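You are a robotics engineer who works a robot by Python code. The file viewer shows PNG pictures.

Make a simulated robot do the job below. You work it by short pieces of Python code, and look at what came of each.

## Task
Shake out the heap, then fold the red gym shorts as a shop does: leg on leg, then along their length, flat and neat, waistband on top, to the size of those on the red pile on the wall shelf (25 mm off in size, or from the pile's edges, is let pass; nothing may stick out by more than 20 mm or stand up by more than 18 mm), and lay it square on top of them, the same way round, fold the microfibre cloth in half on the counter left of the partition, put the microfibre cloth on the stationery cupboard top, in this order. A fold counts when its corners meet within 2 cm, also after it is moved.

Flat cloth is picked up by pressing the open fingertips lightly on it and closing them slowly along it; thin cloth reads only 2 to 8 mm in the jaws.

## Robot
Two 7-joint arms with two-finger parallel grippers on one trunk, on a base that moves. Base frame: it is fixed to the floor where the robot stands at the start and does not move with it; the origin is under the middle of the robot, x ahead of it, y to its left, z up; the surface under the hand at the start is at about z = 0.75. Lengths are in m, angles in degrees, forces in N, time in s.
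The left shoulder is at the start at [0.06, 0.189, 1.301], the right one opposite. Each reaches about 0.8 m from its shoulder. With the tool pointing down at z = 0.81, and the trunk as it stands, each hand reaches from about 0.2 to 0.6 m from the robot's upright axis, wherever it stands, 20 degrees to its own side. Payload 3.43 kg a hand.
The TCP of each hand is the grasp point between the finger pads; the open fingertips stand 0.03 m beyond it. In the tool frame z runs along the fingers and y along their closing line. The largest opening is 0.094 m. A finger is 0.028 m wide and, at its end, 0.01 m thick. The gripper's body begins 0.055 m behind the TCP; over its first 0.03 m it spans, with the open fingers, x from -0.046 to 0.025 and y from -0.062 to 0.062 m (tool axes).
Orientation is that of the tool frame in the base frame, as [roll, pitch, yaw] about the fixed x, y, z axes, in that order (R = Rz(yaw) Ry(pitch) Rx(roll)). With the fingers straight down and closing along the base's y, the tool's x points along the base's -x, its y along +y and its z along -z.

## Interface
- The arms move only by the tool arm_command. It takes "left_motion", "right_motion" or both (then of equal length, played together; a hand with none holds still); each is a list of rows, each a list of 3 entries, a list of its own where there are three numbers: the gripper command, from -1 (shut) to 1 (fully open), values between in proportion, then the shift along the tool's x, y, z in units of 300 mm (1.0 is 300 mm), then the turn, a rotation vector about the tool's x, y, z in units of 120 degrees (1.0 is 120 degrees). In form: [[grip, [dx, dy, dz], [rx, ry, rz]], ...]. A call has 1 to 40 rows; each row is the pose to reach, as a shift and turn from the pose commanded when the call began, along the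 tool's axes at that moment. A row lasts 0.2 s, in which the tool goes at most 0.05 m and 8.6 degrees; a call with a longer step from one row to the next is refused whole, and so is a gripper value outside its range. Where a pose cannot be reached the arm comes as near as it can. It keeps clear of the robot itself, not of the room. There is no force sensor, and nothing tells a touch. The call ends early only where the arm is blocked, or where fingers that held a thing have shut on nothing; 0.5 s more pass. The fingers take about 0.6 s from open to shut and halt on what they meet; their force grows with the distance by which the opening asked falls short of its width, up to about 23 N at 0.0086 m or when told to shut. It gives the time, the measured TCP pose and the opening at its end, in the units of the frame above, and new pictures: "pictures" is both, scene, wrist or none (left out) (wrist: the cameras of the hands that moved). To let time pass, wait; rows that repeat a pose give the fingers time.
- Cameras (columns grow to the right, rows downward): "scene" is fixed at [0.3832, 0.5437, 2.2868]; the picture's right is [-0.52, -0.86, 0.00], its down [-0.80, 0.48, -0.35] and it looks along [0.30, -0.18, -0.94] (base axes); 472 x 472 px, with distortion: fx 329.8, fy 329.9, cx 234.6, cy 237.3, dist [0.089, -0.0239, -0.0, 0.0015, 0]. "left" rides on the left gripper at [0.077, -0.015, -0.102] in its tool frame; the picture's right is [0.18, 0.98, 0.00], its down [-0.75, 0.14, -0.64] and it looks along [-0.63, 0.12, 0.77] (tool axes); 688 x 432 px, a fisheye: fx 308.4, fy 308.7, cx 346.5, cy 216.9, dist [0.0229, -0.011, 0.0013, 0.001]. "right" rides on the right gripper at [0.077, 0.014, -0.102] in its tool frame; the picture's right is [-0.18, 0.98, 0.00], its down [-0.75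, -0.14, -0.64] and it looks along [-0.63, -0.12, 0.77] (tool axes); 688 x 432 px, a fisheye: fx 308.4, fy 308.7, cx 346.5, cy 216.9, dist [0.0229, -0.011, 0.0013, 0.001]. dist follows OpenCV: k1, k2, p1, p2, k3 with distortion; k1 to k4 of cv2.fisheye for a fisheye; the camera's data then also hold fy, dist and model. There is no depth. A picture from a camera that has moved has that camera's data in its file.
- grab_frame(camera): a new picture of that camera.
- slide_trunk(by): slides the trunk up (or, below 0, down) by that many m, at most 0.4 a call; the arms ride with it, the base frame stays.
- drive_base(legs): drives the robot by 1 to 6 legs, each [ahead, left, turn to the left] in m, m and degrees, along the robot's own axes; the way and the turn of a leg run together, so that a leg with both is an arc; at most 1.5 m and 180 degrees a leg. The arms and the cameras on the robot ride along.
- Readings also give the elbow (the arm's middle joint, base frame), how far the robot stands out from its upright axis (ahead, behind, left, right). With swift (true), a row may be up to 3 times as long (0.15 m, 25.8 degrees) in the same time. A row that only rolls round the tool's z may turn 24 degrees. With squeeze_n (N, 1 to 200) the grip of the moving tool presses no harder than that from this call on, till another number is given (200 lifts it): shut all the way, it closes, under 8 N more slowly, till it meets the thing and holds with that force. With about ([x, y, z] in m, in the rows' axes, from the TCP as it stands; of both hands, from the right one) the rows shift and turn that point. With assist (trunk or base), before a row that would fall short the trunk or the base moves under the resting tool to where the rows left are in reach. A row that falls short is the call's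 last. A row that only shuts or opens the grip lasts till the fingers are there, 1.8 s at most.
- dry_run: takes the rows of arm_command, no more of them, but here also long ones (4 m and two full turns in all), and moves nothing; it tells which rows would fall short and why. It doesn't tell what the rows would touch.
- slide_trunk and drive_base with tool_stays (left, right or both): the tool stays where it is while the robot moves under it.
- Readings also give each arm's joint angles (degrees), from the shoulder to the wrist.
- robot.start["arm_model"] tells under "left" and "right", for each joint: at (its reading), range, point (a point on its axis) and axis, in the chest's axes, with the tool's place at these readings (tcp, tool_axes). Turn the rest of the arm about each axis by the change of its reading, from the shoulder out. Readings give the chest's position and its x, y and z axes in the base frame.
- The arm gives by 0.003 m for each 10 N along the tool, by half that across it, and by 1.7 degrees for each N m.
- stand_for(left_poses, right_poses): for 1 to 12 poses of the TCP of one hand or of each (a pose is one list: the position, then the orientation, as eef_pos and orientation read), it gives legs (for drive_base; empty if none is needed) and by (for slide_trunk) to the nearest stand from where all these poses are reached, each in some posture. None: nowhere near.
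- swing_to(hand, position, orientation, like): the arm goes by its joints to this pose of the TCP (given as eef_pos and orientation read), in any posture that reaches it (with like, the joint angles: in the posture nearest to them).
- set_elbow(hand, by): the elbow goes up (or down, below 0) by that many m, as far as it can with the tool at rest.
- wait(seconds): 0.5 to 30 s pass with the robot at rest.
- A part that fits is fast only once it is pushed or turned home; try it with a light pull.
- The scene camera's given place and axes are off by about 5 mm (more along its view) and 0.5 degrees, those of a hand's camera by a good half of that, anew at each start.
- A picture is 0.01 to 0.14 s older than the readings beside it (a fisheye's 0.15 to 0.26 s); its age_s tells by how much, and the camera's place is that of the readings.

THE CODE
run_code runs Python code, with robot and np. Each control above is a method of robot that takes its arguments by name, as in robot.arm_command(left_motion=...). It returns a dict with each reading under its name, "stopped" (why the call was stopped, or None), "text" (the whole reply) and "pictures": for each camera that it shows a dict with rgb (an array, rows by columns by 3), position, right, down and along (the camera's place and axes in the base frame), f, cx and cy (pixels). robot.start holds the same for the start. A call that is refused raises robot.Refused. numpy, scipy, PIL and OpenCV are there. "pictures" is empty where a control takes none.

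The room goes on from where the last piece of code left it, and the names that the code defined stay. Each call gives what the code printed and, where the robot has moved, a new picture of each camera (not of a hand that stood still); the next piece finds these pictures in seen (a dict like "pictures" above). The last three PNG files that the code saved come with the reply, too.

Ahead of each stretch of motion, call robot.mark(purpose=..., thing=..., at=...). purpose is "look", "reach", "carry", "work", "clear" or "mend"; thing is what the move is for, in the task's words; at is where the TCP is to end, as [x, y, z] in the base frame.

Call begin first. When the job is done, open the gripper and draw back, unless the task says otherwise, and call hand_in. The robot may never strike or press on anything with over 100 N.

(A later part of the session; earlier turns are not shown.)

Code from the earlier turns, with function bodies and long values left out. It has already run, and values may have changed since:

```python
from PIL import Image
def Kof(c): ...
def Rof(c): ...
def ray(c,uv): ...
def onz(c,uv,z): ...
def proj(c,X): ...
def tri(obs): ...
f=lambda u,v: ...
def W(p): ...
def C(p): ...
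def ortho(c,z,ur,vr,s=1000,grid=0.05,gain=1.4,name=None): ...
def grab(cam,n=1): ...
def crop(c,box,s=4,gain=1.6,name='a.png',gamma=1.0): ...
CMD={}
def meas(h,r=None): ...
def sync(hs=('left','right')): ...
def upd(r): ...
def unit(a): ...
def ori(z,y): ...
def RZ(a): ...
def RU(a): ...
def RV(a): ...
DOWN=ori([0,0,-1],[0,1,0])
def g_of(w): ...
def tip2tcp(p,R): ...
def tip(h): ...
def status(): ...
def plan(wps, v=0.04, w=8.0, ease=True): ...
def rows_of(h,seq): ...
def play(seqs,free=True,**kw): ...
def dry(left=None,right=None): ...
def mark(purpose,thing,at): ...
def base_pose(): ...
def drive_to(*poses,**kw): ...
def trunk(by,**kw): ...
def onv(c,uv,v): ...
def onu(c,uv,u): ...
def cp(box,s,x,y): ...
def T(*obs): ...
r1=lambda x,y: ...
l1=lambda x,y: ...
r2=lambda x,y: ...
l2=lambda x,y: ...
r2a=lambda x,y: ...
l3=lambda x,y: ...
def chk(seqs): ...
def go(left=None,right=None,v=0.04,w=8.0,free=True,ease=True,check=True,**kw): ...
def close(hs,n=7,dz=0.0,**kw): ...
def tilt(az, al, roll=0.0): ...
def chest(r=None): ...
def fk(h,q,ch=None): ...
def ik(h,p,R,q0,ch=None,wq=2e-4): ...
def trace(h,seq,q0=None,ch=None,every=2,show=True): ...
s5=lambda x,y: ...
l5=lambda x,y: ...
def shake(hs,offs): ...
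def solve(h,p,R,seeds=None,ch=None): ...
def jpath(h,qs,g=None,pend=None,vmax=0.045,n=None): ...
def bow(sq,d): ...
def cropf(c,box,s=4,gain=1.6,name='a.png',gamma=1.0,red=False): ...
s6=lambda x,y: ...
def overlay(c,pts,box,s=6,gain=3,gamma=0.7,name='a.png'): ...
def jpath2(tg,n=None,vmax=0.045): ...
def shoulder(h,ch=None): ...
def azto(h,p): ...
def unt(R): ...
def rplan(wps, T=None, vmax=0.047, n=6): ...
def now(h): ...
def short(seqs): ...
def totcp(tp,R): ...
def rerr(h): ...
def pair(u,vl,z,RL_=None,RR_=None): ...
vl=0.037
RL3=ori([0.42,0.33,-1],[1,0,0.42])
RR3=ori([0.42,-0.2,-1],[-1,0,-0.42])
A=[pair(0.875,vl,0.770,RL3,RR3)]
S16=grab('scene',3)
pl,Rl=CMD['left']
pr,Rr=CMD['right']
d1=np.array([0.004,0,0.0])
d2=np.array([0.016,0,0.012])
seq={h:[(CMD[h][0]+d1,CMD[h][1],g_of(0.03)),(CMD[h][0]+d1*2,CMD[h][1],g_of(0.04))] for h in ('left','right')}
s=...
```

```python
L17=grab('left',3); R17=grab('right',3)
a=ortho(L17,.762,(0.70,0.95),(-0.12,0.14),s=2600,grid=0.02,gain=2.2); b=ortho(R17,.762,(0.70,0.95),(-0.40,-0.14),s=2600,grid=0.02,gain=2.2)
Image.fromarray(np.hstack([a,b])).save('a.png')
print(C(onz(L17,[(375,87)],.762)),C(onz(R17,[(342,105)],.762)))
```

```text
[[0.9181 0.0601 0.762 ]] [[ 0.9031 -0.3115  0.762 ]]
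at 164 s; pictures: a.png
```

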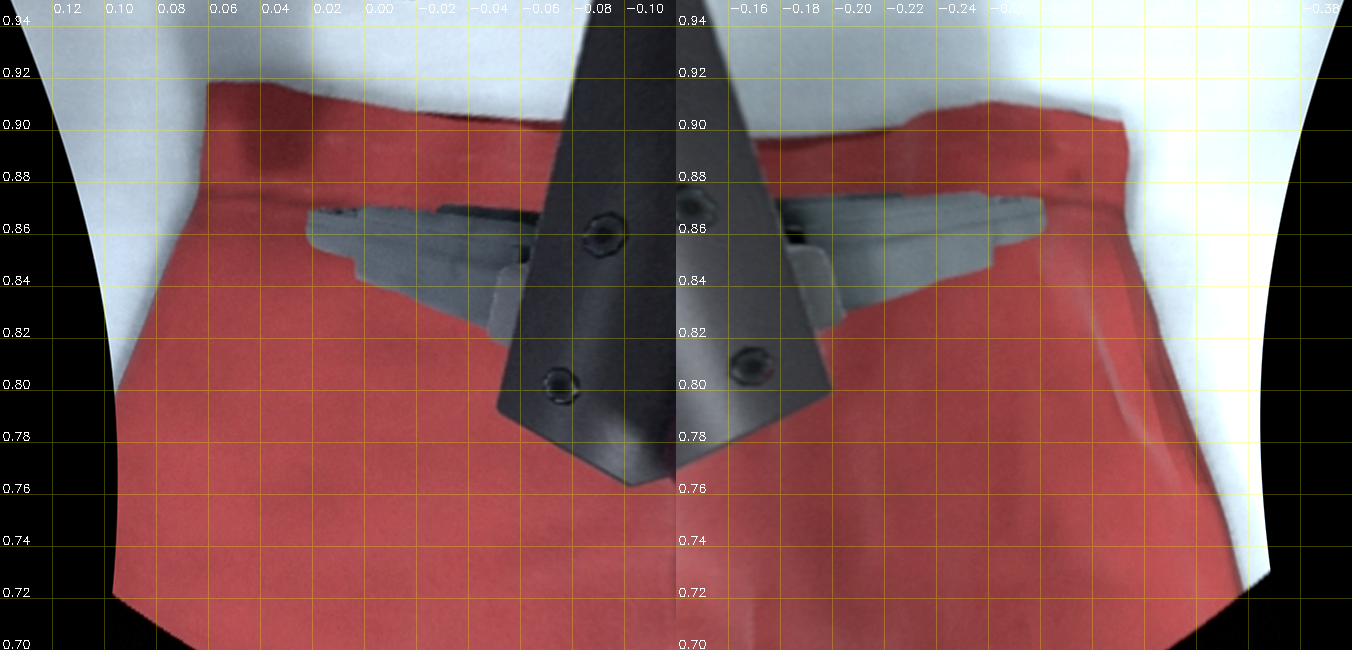

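```python
LWp=[((0.70,-0.03,0.875),ori([0.15,0.1,-1],RZ(40)@[1,0,0]),g_of(0.045)),((0.55,0.06,0.90),RZ(-15)@DOWN,None),((0.50,0.26,0.91),RZ(10)@DOWN,None),((0.47,0.32,0.91),RZ(20)@DOWN,None)]
RWp=[((0.74,-0.27,0.865),ori([0.15,-0.1,-1],RZ(-30)@[-1,0,0]),g_of(0.05)),((0.60,-0.21,0.87),RZ(25)@DOWN,None),((0.50,-0.08,0.865),RZ(8)@DOWN,None),((0.462,0.04,0.855),DOWN,None)]
s=plan({'left':LWp,'right':RWp},v=0.045)
_=trace('left',s['left'],every=2); _=trace('right',s['right'],every=2); print(short(s))
```

```text
0 [ -5.  63.  26.  39. -32.  36. -55.] err 0.000 0.0 elb [ 0.55 -0.04  1.17] wr [ 0.79 -0.06  1.03]
2 [ -7.  48.  36.  51. -29.  34. -42.] err 0.000 0.0 elb [ 0.53 -0.04  1.22] wr [ 0.74 -0.07  1.05]
4 [ -7.  35.  43.  63. -21.  30. -34.] err 0.000 0.0 elb [ 0.51 -0.04  1.26] wr [ 0.7  -0.06  1.07]
6 [ -5.  24.  48.  76. -13.  26. -28.] err 0.000 0.0 elb [ 0.48 -0.03  1.29] wr [ 0.65 -0.05  1.08]
8 [  1.  12.  53.  89.  -8.  23. -24.] err 0.000 0.0 elb [ 0.45 -0.01  1.32] wr [ 0.6  -0.01  1.09]
10 [ 12.   5.  55.  98.  -1.  23. -28.] err 0.000 0.0 elb [0.42 0.02 1.34] wr [0.55 0.05 1.1 ]
12 [ 26.   4.  54.  98.  -0.  24. -32.] err 0.000 0.0 elb [0.4  0.06 1.34] wr [0.53 0.13 1.11]
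14 [ 42.  10.  51.  91.   0.  29. -38.] err 0.000 0.0 elb [0.39 0.11 1.33] wr [0.51 0.22 1.11]
16 [ 51.  15.  48.  84.   0.  32. -38.] err 0.000 0.0 elb [0.38 0.14 1.32] wr [0.49 0.28 1.12]
18 [ 56.  19.  46.  81.   0.  35. -37.] err 0.000 0.0 elb [0.37 0.16 1.32] wr [0.47 0.32 1.12]
19 [ 57.  19.  46.  80.   0.  35. -37.] err 0.000 0.0 elb [0.37 0.17 1.32] wr [0.47 0.32 1.12]
0 [-15.  73.   8.  45. -26.  37. -53.] err 0.000 0.0 elb [ 0.56 -0.31  1.17] wr [ 0.79 -0.25  1.03]
2 [-15.  63.  14.  56. -23.  36. -43.] err 0.000 0.0 elb [ 0.55 -0.31  1.21] wr [ 0.76 -0.25  1.05]
4 [-16.  54.  18.  66. -18.  34. -36.] err 0.000 0.0 elb [ 0.53 -0.31  1.24] wr [ 0.73 -0.25  1.06]
6 [-18.  46.  22.  75. -13.  32. -26.] err 0.000 0.0 elb [ 0.52 -0.3   1.27] wr [ 0.7  -0.25  1.07]
8 [-21.  39.  27.  84.  -9.  28. -12.] err 0.000 0.0 elb [ 0.49 -0.29  1.29] wr [ 0.65 -0.23  1.07]
10 [-27.  33.  30.  92.  -1.  25.   1.] err 0.000 0.0 elb [ 0.47 -0.28  1.3 ] wr [ 0.6  -0.21  1.07]
12 [-35.  31.  31.  95.  -0.  22.  16.] err 0.000 0.0 elb [ 0.45 -0.25  1.31] wr [ 0.56 -0.17  1.07]
14 [-45.  32.  31.  94.  -0.  23.  33.] err 0.000 0.0 elb [ 0.42 -0.22  1.31] wr [ 0.52 -0.12  1.07]
16 [-55.  37.  28.  88.  -0.  27.  49.] err 0.000 0.0 elb [ 0.4  -0.18  1.29] wr [ 0.49 -0.05  1.07]
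18 [-63.  47.  22.  75.  -0.  36.  62.] err 0.000 0.0 elb [ 0.38 -0.14  1.26] wr [0.47 0.03 1.06]
19 [-64.  50.  21.  72.  -0.  38.  64.] err 0.000 0.0 elb [ 0.38 -0.13  1.25] wr [0.46 0.04 1.06]
[]
at 164 s; pictures: scene
```

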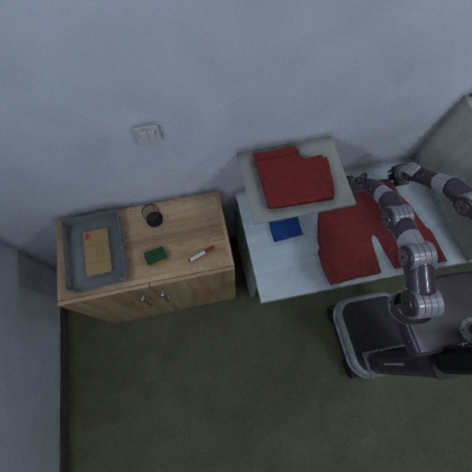

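```python
mark('reach','red gym shorts',(0.462,0.105,0.855))
r=play(s); assert not r['stopped']
r=drive_to((0.186,-0.135,0)); status()
R18=grab('right',3); S18=grab('scene',3)
cropf(R18,(120,0,600,300),3,2.0,'a.png',0.85); _=ortho(S18,.76,(0.35,1.0),(-0.52,0.25),s=1500,gain=1.8,name='b.png')
```

```text
t 170.6 stopped None base [ 0.1894 -0.1399] 0.0 chest z 1.1314
  left tcp [0.4688 0.3839 0.9095] tip [0.4689 0.384  0.8795] z [ 0.  0. -1.] y [-0.34  0.94 -0.  ] w 0.0445 err [0. 0. 0.] 
      q [56.8, 17.4, 49.0, 77.7, 0.2, 35.6, -37.1] elb [0.365 0.226 1.315]
  right tcp [0.4614 0.1026 0.8543] tip [0.4615 0.1026 0.8243] z [ 0. -0. -1.] y [-0.01  1.   -0.  ] w 0.0509 err [0. 0. 0.] 
      q [-63.9, 49.1, 22.4, 70.8, -0.1, 37.6, 63.7] elb [ 0.376 -0.072  1.253]
at 171 s; pictures: scene, right, left, a.png, b.png
```

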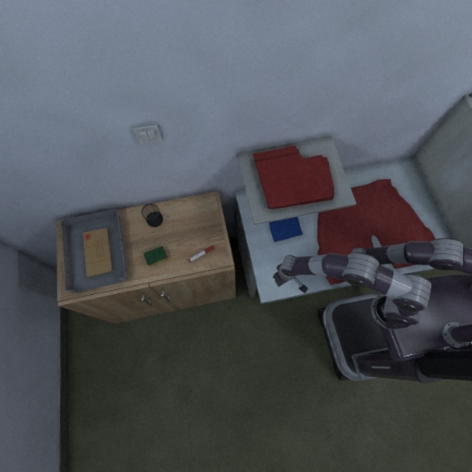

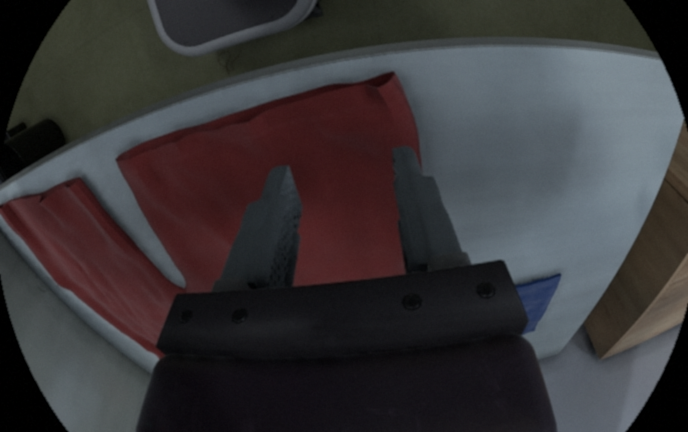

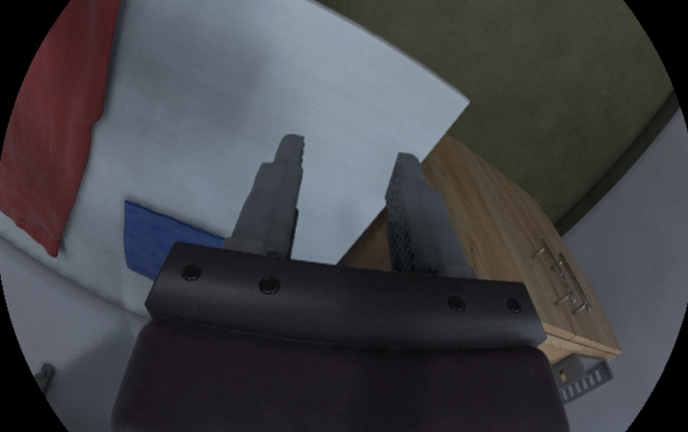

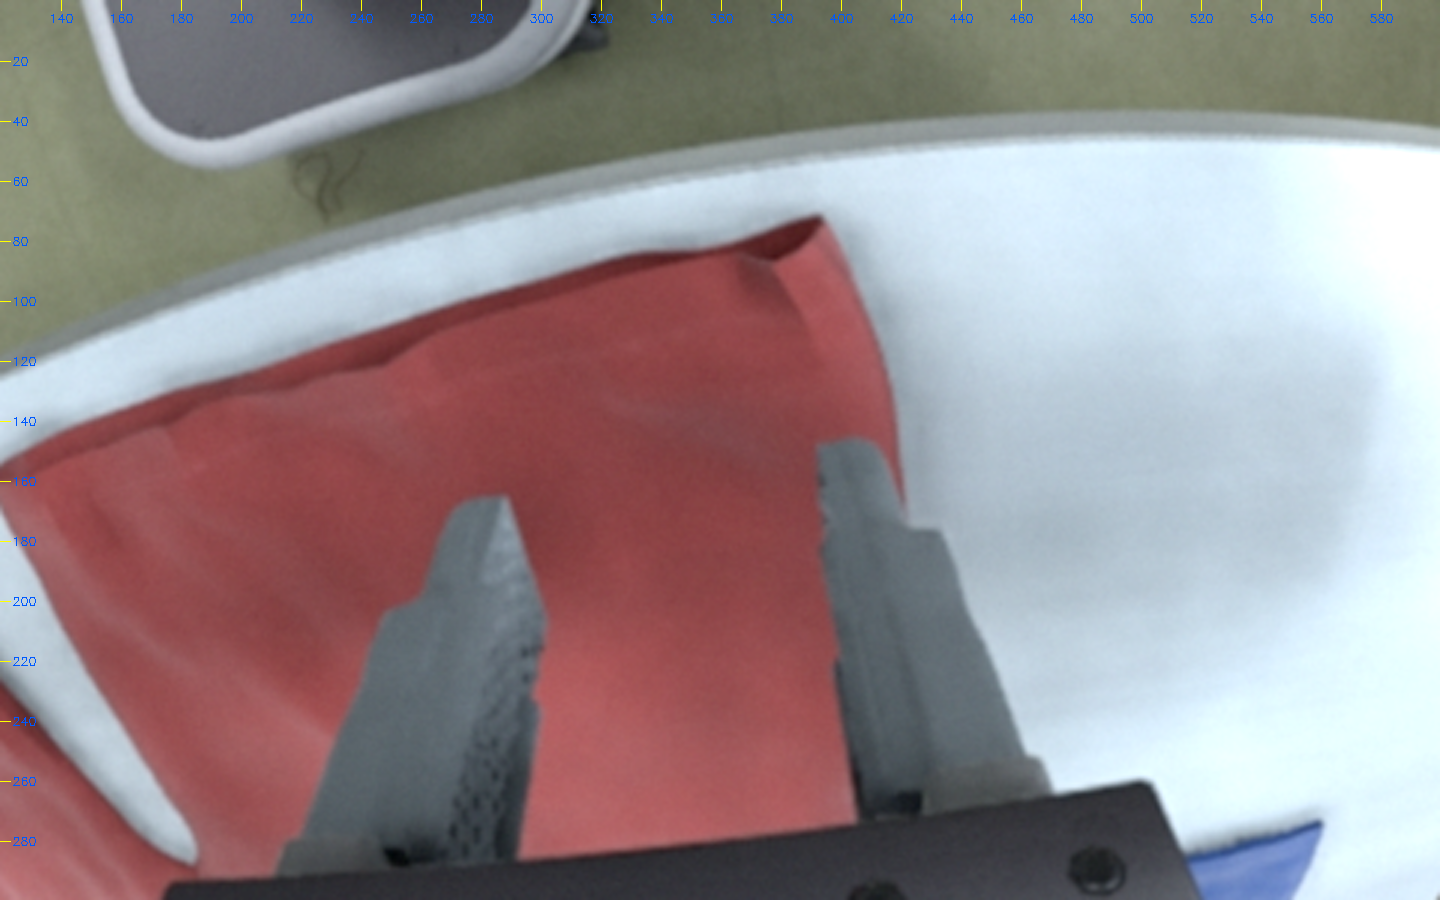

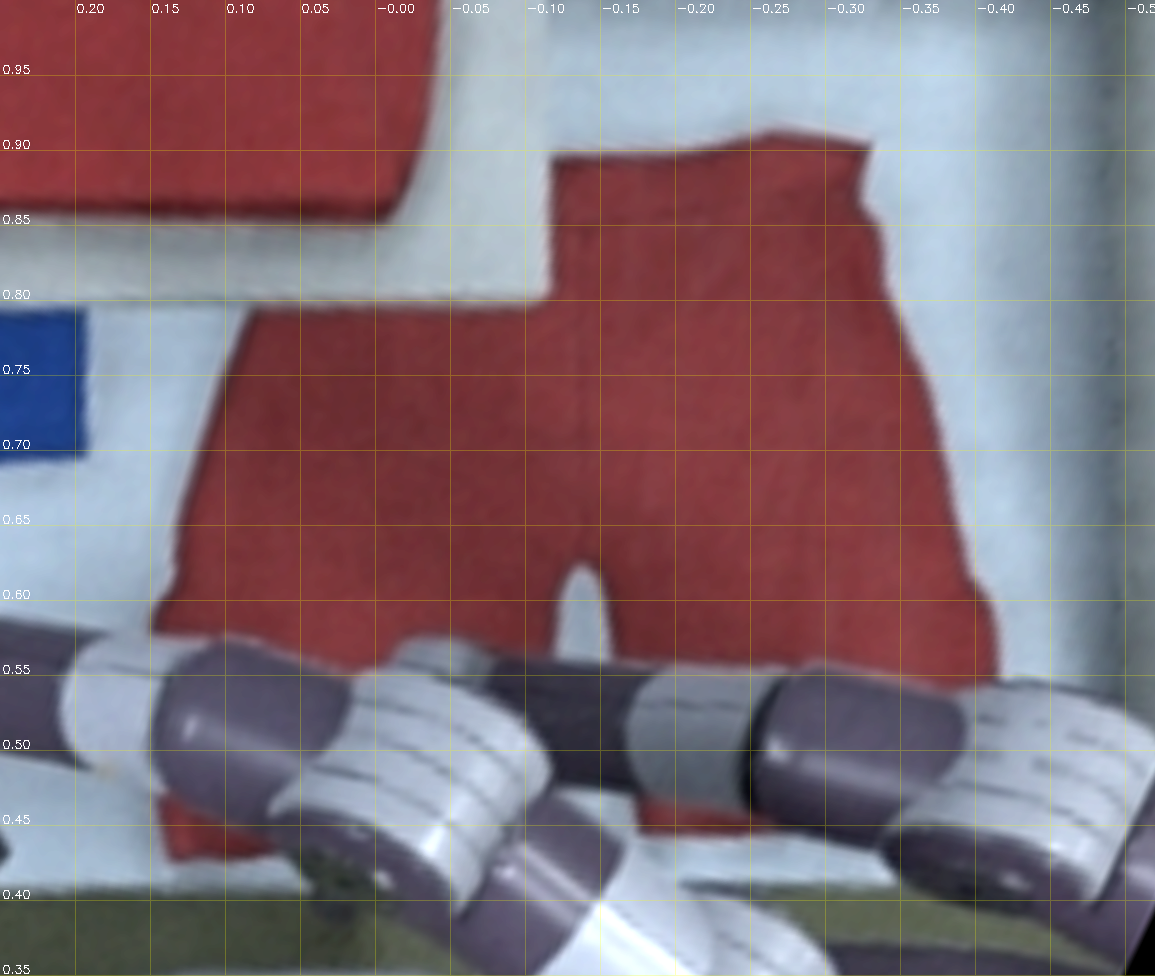

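```python
print(C(onz(R18,[(393,71),(404,90),(414,120),(118,157),(185,287),(82,178),(1,208)],.756)))
L18=grab('left',3)
print('waist L',T((L17,(375,87)),(L18,(56,257))))
_=ortho(R18,.757,(0.40,0.66),(-0.20,0.2),s=3000,grid=0.02,gain=2.0,name='a.png')
cropf(L18,(0,150,200,300),6,2.2,'b.png',0.85)
```

```text
[[ 0.4339  0.1378  0.756 ]
 [ 0.4479  0.1435  0.756 ]
 [ 0.4706  0.1485  0.756 ]
 [ 0.4464 -0.0971  0.756 ]
 [ 0.6223 -0.1236  0.756 ]
 [ 0.453  -0.1614  0.756 ]
 [ 0.4444 -0.3978  0.756 ]]
waist L (array([0.9108, 0.0585, 0.7721]), [0.0016, 0.0016])
at 171 s; pictures: a.png, b.png
```

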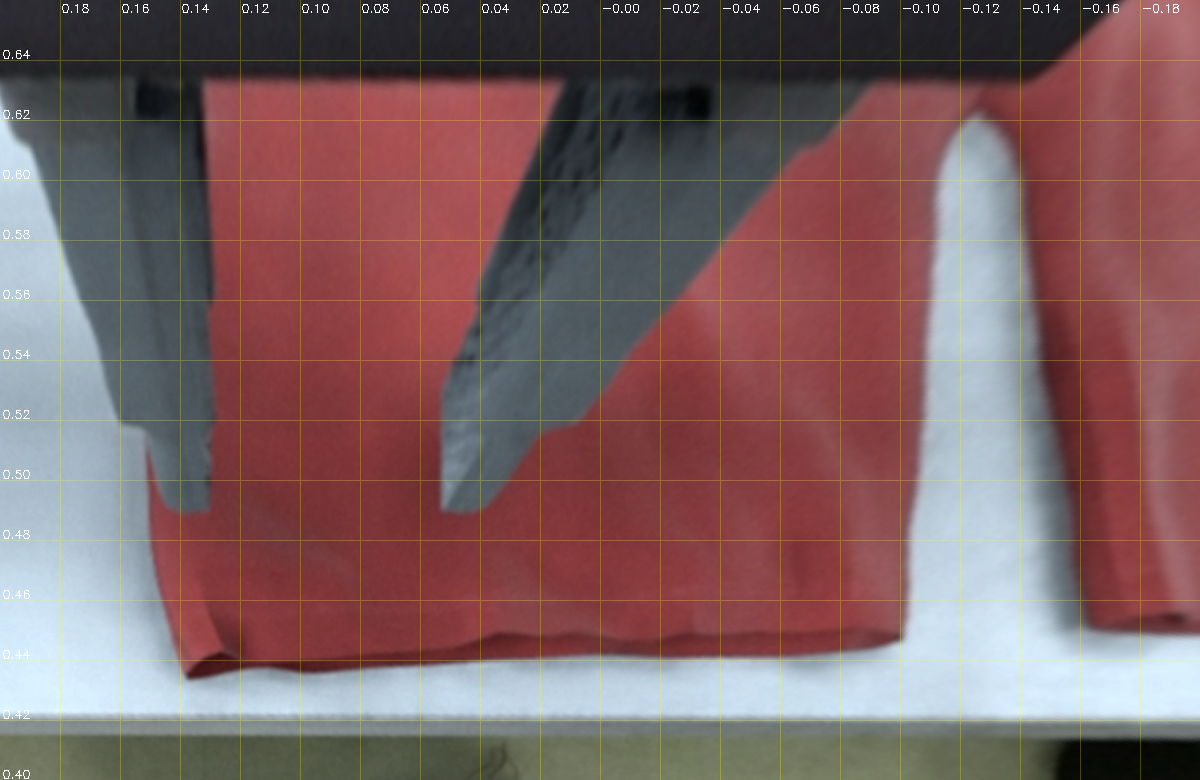

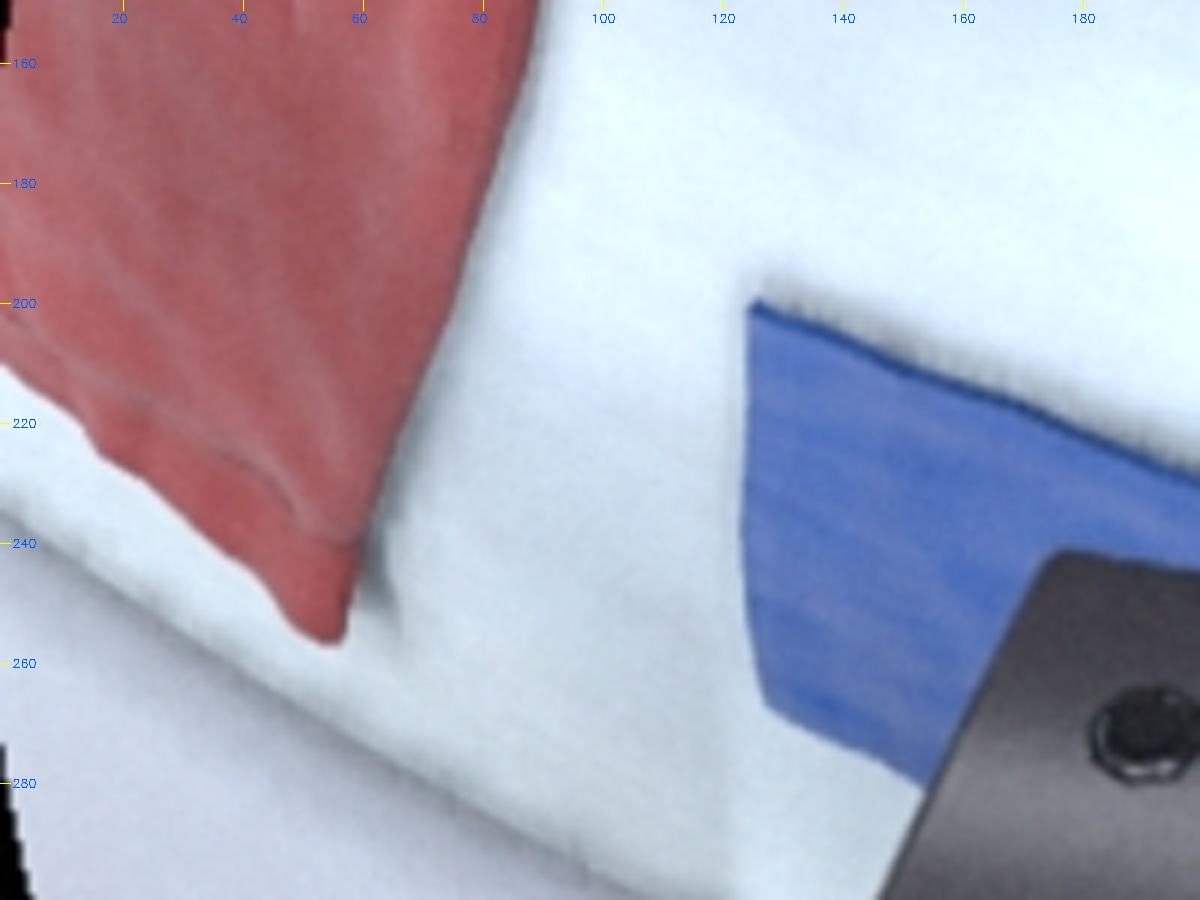

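```python
tpn=np.array([0.457,0.128,0.753])
mark('reach','red gym shorts',tpn+[0,0,.03])
r=go(right=[(tpn+[0,0,.048],DOWN,g_of(0.046)),(tpn+[0,0,.03],DOWN,None)],v=[0.03,0.008],free=False)
status(); print(rerr('right'))
R19=grab('right',2); cropf(R19,(220,60,480,290),5,2.2,'a.png',0.85)
```

```text
t 172.3 stopped None base [ 0.1894 -0.1399] 0.0 chest z 1.1314
  left tcp [0.4689 0.3847 0.9089] tip [0.469  0.3847 0.8789] z [ 0. -0. -1.] y [-0.34  0.94 -0.  ] w 0.0445 err [ 0.      0.0008 -0.0006] 
      q [56.8, 17.5, 49.0, 77.7, 0.2, 35.6, -37.2] elb [0.365 0.226 1.315]
  right tcp [0.4573 0.1284 0.7829] tip [0.4572 0.1284 0.7529] z [-0.  0. -1.] y [0. 1. 0.] w 0.046 err [ 0.0003  0.0004 -0.0001] 
      q [-65.5, 64.0, 20.0, 58.9, 0.2, 37.1, 65.6] elb [ 0.378 -0.048  1.184]
(array([ 0.0003,  0.0004, -0.0001]), array([ 0. ,  0.1, -0.2]))
at 172 s; pictures: scene, right, a.png
```

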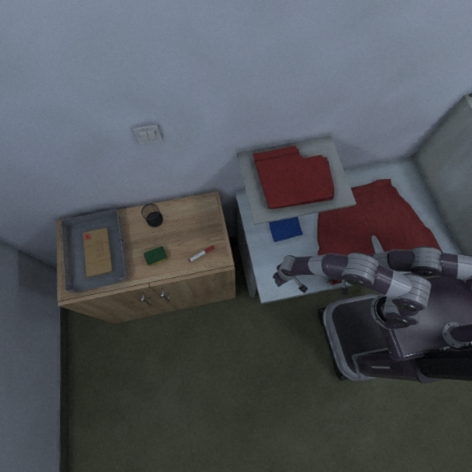

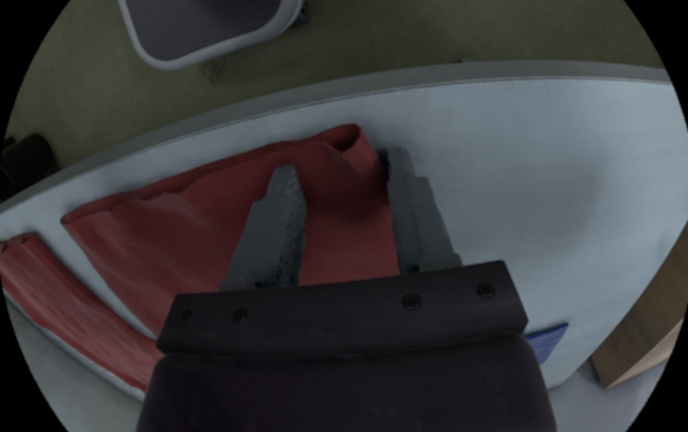

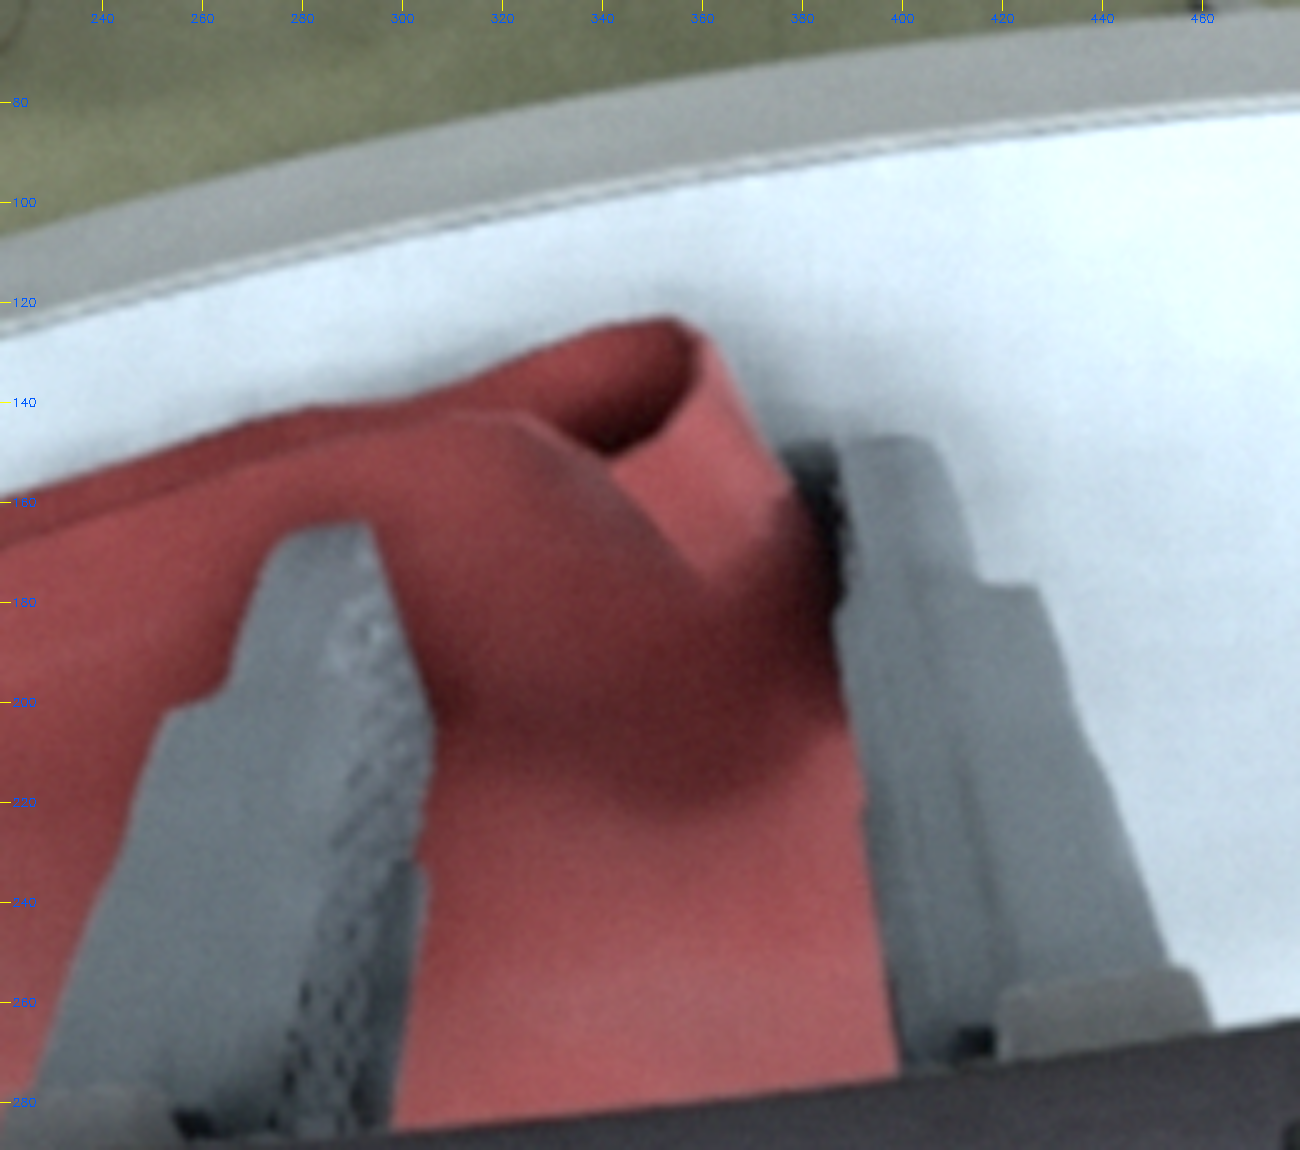

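```python
mark('work','red gym shorts',tpn+[0,0,.027])
r=go(right=[(tpn+[0,0,.027],DOWN,None)],v=0.003,free=False); print(tip('right'),rerr('right'))
e=rerr('right')[0][2]
if e<0.0007:
    r=go(right=[(tpn+[0,0,.025],DOWN,None)],v=0.003,free=False); print(tip('right'),rerr('right'))
r=close(['right'],n=7); status(); print(rerr('right'))
R19=grab('right',2); cropf(R19,(220,60,480,290),5,2.2,'a.png',0.85)
```

```text
[0.4568 0.1285 0.7499] (array([-0.0002,  0.0005, -0.0001]), array([ 0. ,  0.1, -0.2]))
[0.4569 0.1287 0.749 ] (array([-0.0001,  0.0007,  0.001 ]), array([-0.1,  0.1, -0.2]))
t 176.4 stopped None base [ 0.1894 -0.1399] 0.0 chest z 1.1314
  left tcp [0.4688 0.3846 0.9089] tip [0.4689 0.3846 0.8789] z [ 0. -0. -1.] y [-0.34  0.94 -0.  ] w 0.0445 err [-0.      0.0007 -0.0006] 
      q [56.8, 17.5, 49.0, 77.6, 0.3, 35.6, -37.2] elb [0.365 0.226 1.315]
  right tcp [0.4576 0.1293 0.7794] tip [0.4575 0.1293 0.7494] z [-0.  0. -1.] y [0. 1. 0.] w 0.0057 err [0.0006 0.0013 0.0014] 
      q [-65.5, 64.8, 19.7, 58.2, 0.2, 37.2, 65.6] elb [ 0.379 -0.047  1.18 ]
(array([0.0006, 0.0013, 0.0014]), array([ 0. ,  0.1, -0.2]))
at 176 s; pictures: scene, right, a.png
```

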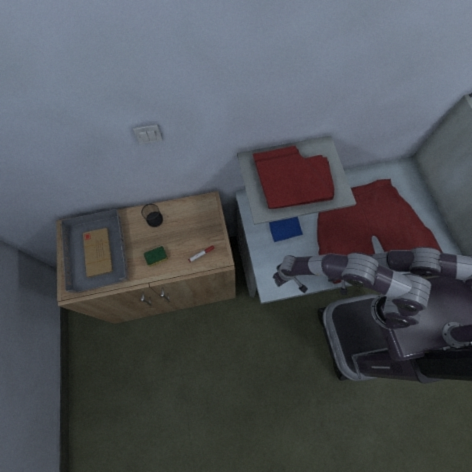

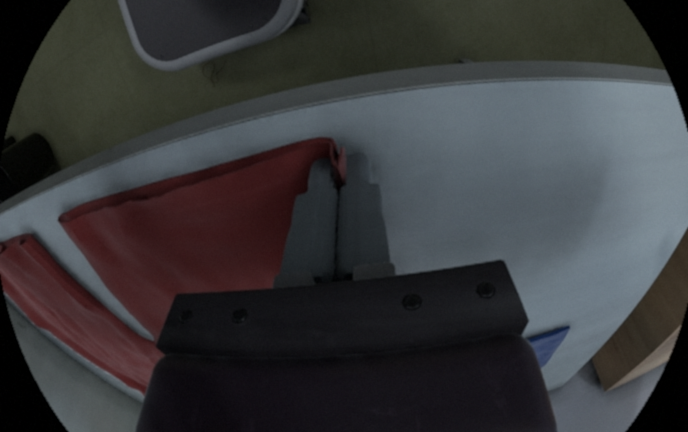

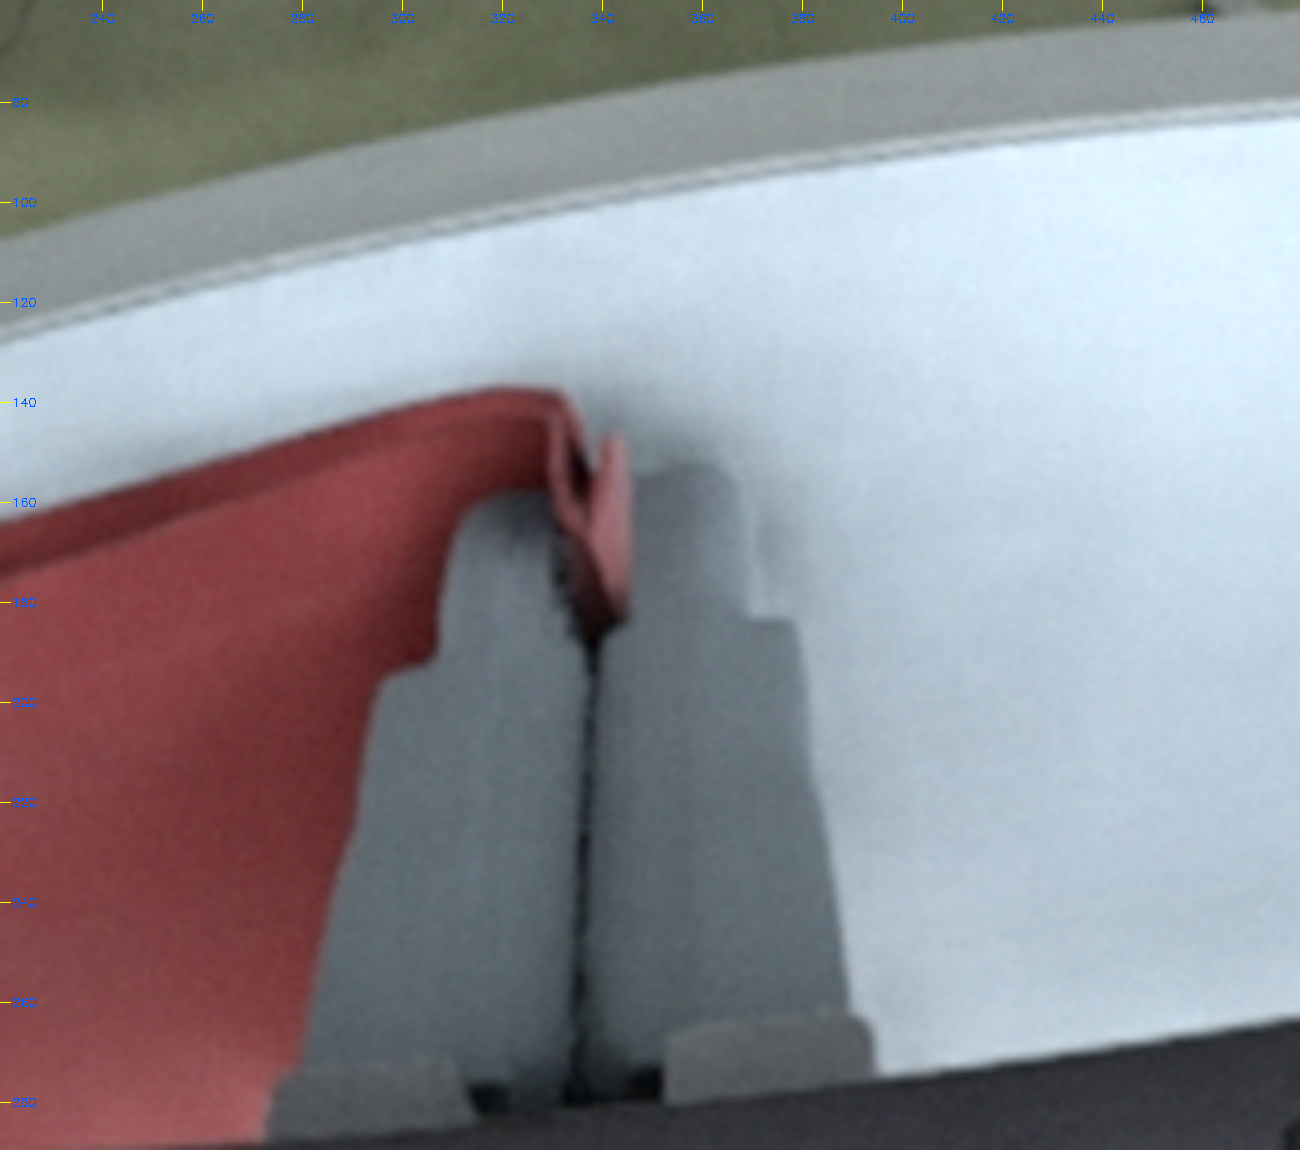

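```python
def up(p,R=DOWN): return tip2tcp(p,R)
mark('work','red gym shorts',(0.505,-0.155,0.86))
r=go(right=[(up((0.461,0.105,0.805)),DOWN,None),(up((0.478,0.02,0.852)),DOWN,None),(up((0.503,-0.085,0.83)),DOWN,None)],
     left=[(None,None,None),((0.48,0.36,0.91),RZ(18)@DOWN,None),((0.51,0.28,0.91),RZ(15)@DOWN,None)],v=0.025)
r=drive_to((0.189,-0.21,0)); status()
S19=grab('scene',2); _=ortho(S19,.76,(0.35,1.0),(-0.52,0.25),s=1500,gain=1.8,name='b.png')
```

```text
t 181.0 stopped None base [ 0.192  -0.2055] 0.1 chest z 1.1316
  left tcp [0.5095 0.2119 0.9091] tip [0.5096 0.2118 0.8791] z [ 0. -0. -1.] y [-0.26  0.97 -0.  ] w 0.0445 err [0. 0. 0.] 
      q [41.6, 8.2, 53.5, 88.7, 0.3, 29.5, -26.9] elb [0.385 0.101 1.334]
  right tcp [ 0.5031 -0.1535  0.8596] tip [ 0.503  -0.1535  0.8296] z [-0. -0. -1.] y [-0.  1. -0.] w 0.0049 err [0. 0. 0.] 
      q [-43.7, 27.1, 36.7, 98.2, 0.3, 18.0, 43.6] elb [ 0.419 -0.236  1.312]
at 181 s; pictures: scene, right, left, b.png
```

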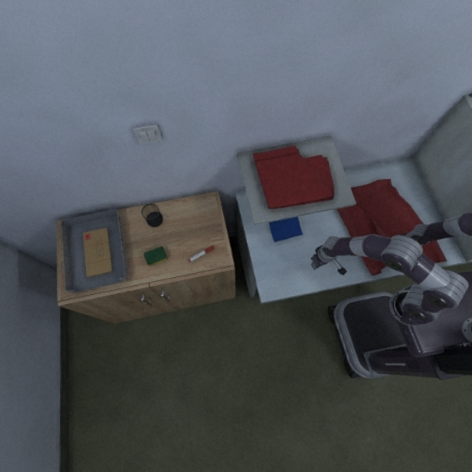

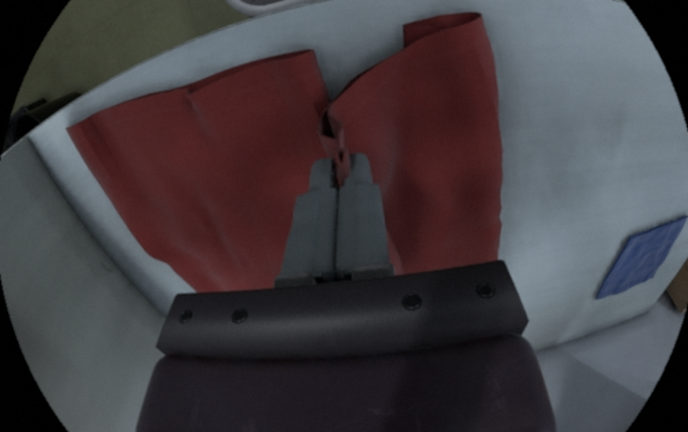

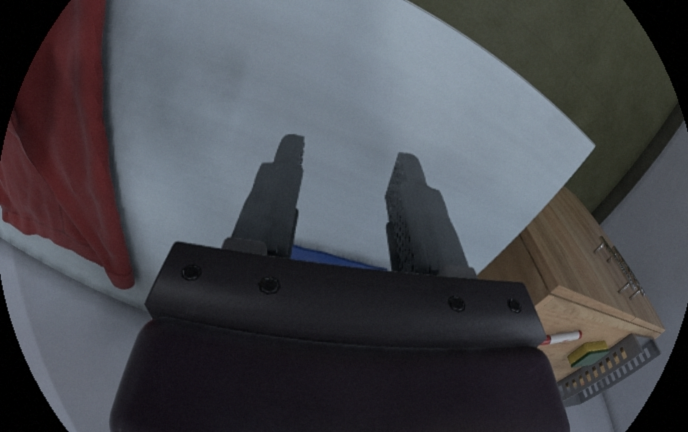

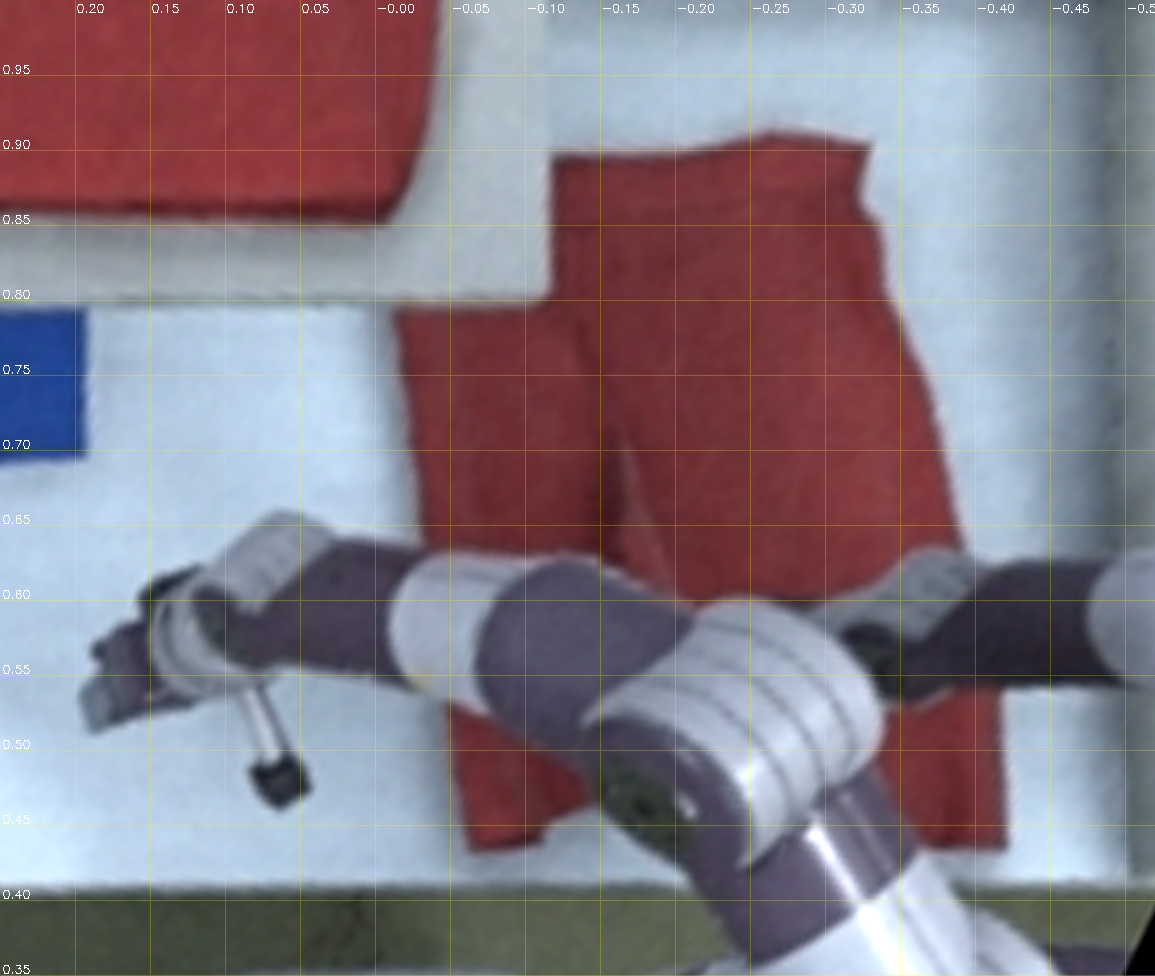

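```python
L19=grab('left',4); R19=grab('right',3)
cropf(L19,(0,100,170,310),6,3.0,'a.png',0.8)
print('right hem corner',C(onz(R19,[(67,129),(314,50),(403,25),(481,14)],.753)))
_=ortho(L19,.77,(0.65,0.98),(-0.2,0.12),s=3000,grid=0.02,gain=2.6,name='b.png')
```

```text
right hem corner [[ 0.4421 -0.4101  0.753 ]
 [ 0.454  -0.1658  0.753 ]
 [ 0.4471 -0.1064  0.753 ]
 [ 0.443  -0.0527  0.753 ]]
at 181 s; pictures: a.png, b.png
```

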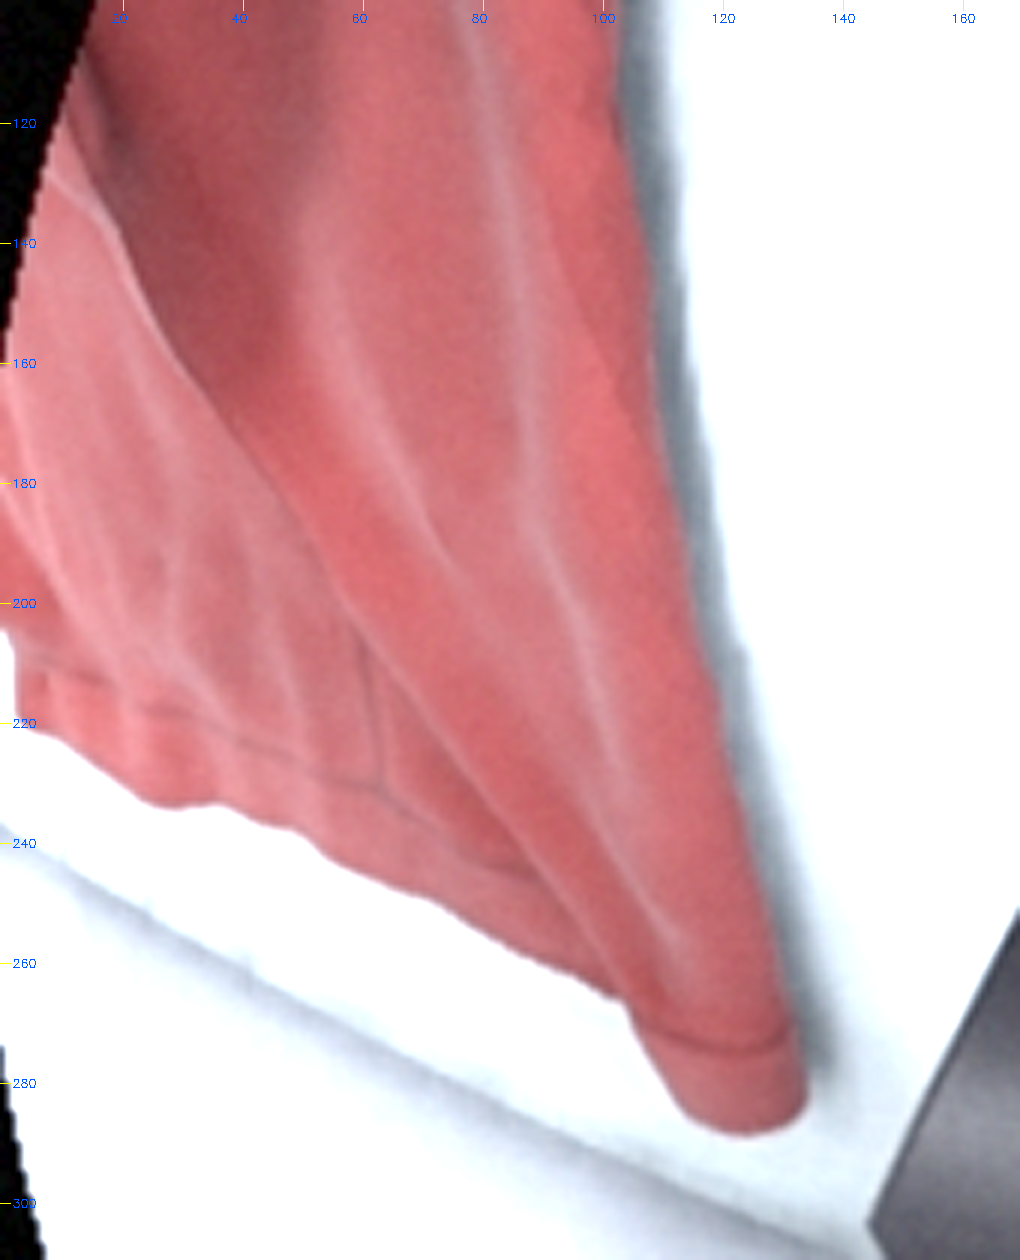

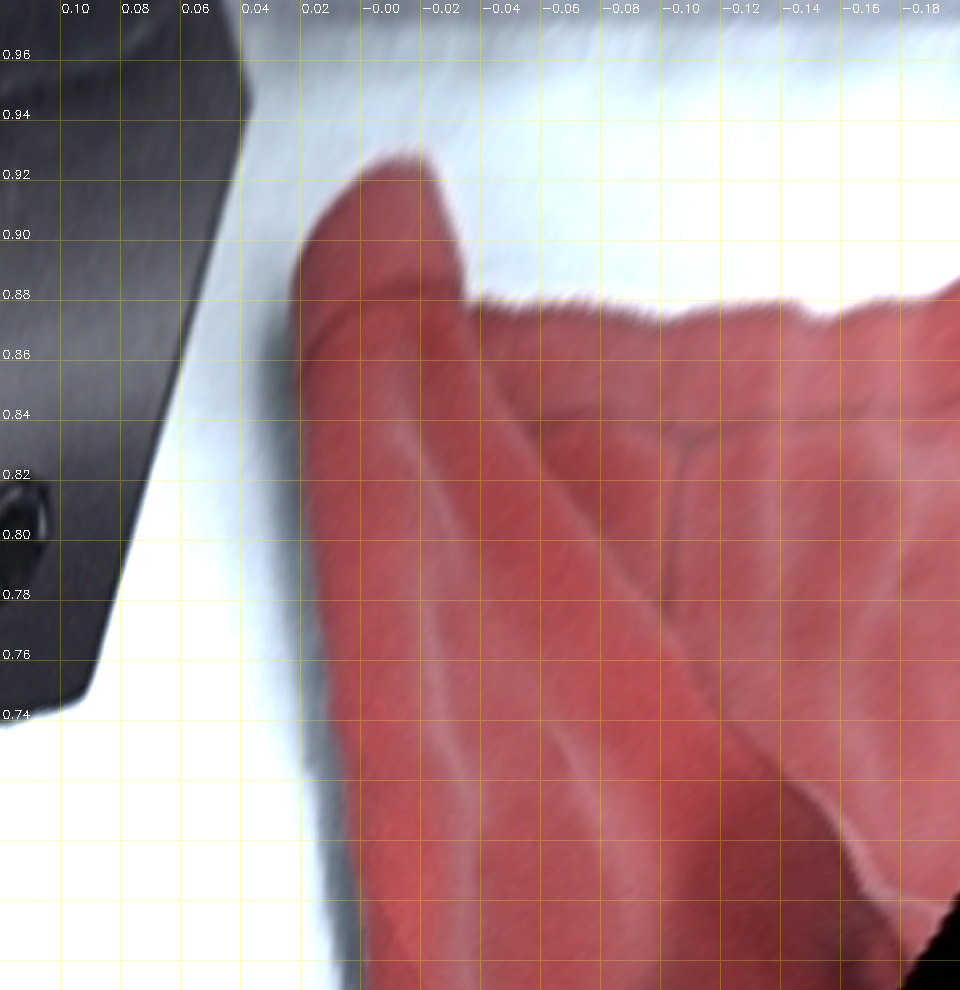

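```python
RF=tilt(8,34,0)
LWp=[(up((0.56,0.06,0.875),tilt(8,2,0)),tilt(8,2,0),g_of(0.06)),(up((0.68,-0.005,0.86),tilt(6,10,0)),tilt(6,10,0),g_of(0.066)),(up((0.855,-0.002,0.822),RF),RF,g_of(0.066))]
s=plan({'left':LWp},v=0.04)
o=trace('left',s['left'],every=1)
def clear_shelf(h,out,ch=None):
    # least distance of the arm's axis (elbow..tips) from the shelf's box
    best=9
    for q,_,_ in out:
        pts,R=fk(h,q,ch); ch_=[pts[2],pts[3],pts[5],pts[7]]
        X=np.vstack([np.linspace(a,b,15) for a,b in zip(ch_[:-1],ch_[1:])])
        d=np.maximum(np.maximum([0.675,0.045,1.055]-X,X-[1.0,0.46,1.078]),0); best=min(best,np.linalg.norm(d,axis=1).min())
    return round(float(best),3)
print(clear_shelf('left',o),short(s))
```

```text
0 [ 39.   6.  54.  91.   0.  28. -25.] err 0.000 0.0 elb [0.39 0.1  1.34] wr [0.51 0.19 1.11]
1 [ 32.   3.  56.  95.   1.  25. -20.] err 0.000 0.0 elb [0.39 0.07 1.34] wr [0.51 0.15 1.11]
2 [ 24.   1.  57.  97.   1.  23. -13.] err 0.000 0.0 elb [0.4  0.05 1.34] wr [0.53 0.11 1.11]
3 [16.  2. 57. 96.  0. 23. -8.] err 0.000 0.0 elb [0.41 0.03 1.34] wr [0.54 0.07 1.11]
4 [10.  4. 57. 93.  0. 22. -2.] err 0.000 0.0 elb [0.42 0.02 1.34] wr [0.56 0.04 1.11]
5 [ 4.  9. 55. 87. -1. 22.  4.] err 0.000 0.0 elb [0.43 0.   1.33] wr [0.59 0.01 1.1 ]
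6 [ 1. 16. 53. 80. -2. 22.  7.] err 0.000 0.0 elb [ 0.46 -0.01  1.31] wr [ 0.63 -0.01  1.09]
7 [ 0. 22. 51. 73. -5. 20. 10.] err 0.000 0.0 elb [ 0.47 -0.01  1.29] wr [ 0.65 -0.01  1.08]
8 [ -0.  27.  51.  66. -10.  15.  16.] err 0.000 0.0 elb [ 0.49 -0.01  1.27] wr [ 0.67 -0.01  1.07]
9 [ -0.  34.  52.  56. -17.  12.  24.] err 0.000 0.0 elb [ 0.5  -0.02  1.24] wr [ 0.69 -0.02  1.05]
10 [ -1.  41.  54.  44. -25.  11.  31.] err 0.000 0.0 elb [ 0.51 -0.02  1.2 ] wr [ 0.72 -0.02  1.03]
11 [ -1.  44.  54.  39. -27.  11.  34.] err 0.000 0.0 elb [ 0.51 -0.02  1.19] wr [ 0.72 -0.02  1.02]
0.058 []
at 181 s; pictures: scene
```

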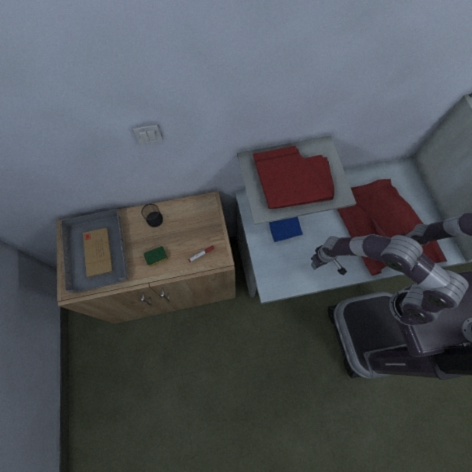

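```python
RF=tilt(11,33,0)
LWp=[(up((0.555,0.04,0.875),tilt(8,2,0)),tilt(8,2,0),g_of(0.06)),(up((0.68,-0.025,0.858),tilt(6,10,0)),tilt(6,10,0),g_of(0.066)),(up((0.855,-0.006,0.822),RF),RF,g_of(0.066))]
s=plan({'left':LWp},v=0.04); o=trace('left',s['left'],show=False); print(clear_shelf('left',o)); assert not short(s)
mark('reach','red gym shorts',LWp[-1][0])
r=play(s); status()
L20=grab('left',4); cropf(L20,(200,20,500,280),4,3.0,'a.png',0.8)
```

```text
0.074
t 184.2 stopped None base [ 0.192  -0.2055] 0.1 chest z 1.1314
  left tcp [ 0.8386 -0.0097  0.8475] tip [ 0.8545 -0.0066  0.8223] z [ 0.53  0.11 -0.84] y [-0.19  0.98  0.  ] w 0.0669 err [0. 0. 0.] 
      q [-1.9, 44.4, 51.4, 40.8, -33.0, 13.1, 43.0] elb [ 0.517 -0.026  1.194]
  right tcp [ 0.5027 -0.1545  0.8598] tip [ 0.5026 -0.1545  0.8298] z [-0.  0. -1.] y [ 0.  1. -0.] w 0.0049 err [-0.0004 -0.001   0.0002] 
      q [-43.8, 26.9, 36.8, 98.4, 0.2, 17.9, 43.8] elb [ 0.418 -0.236  1.313]
at 184 s; pictures: scene, left, a.png
```

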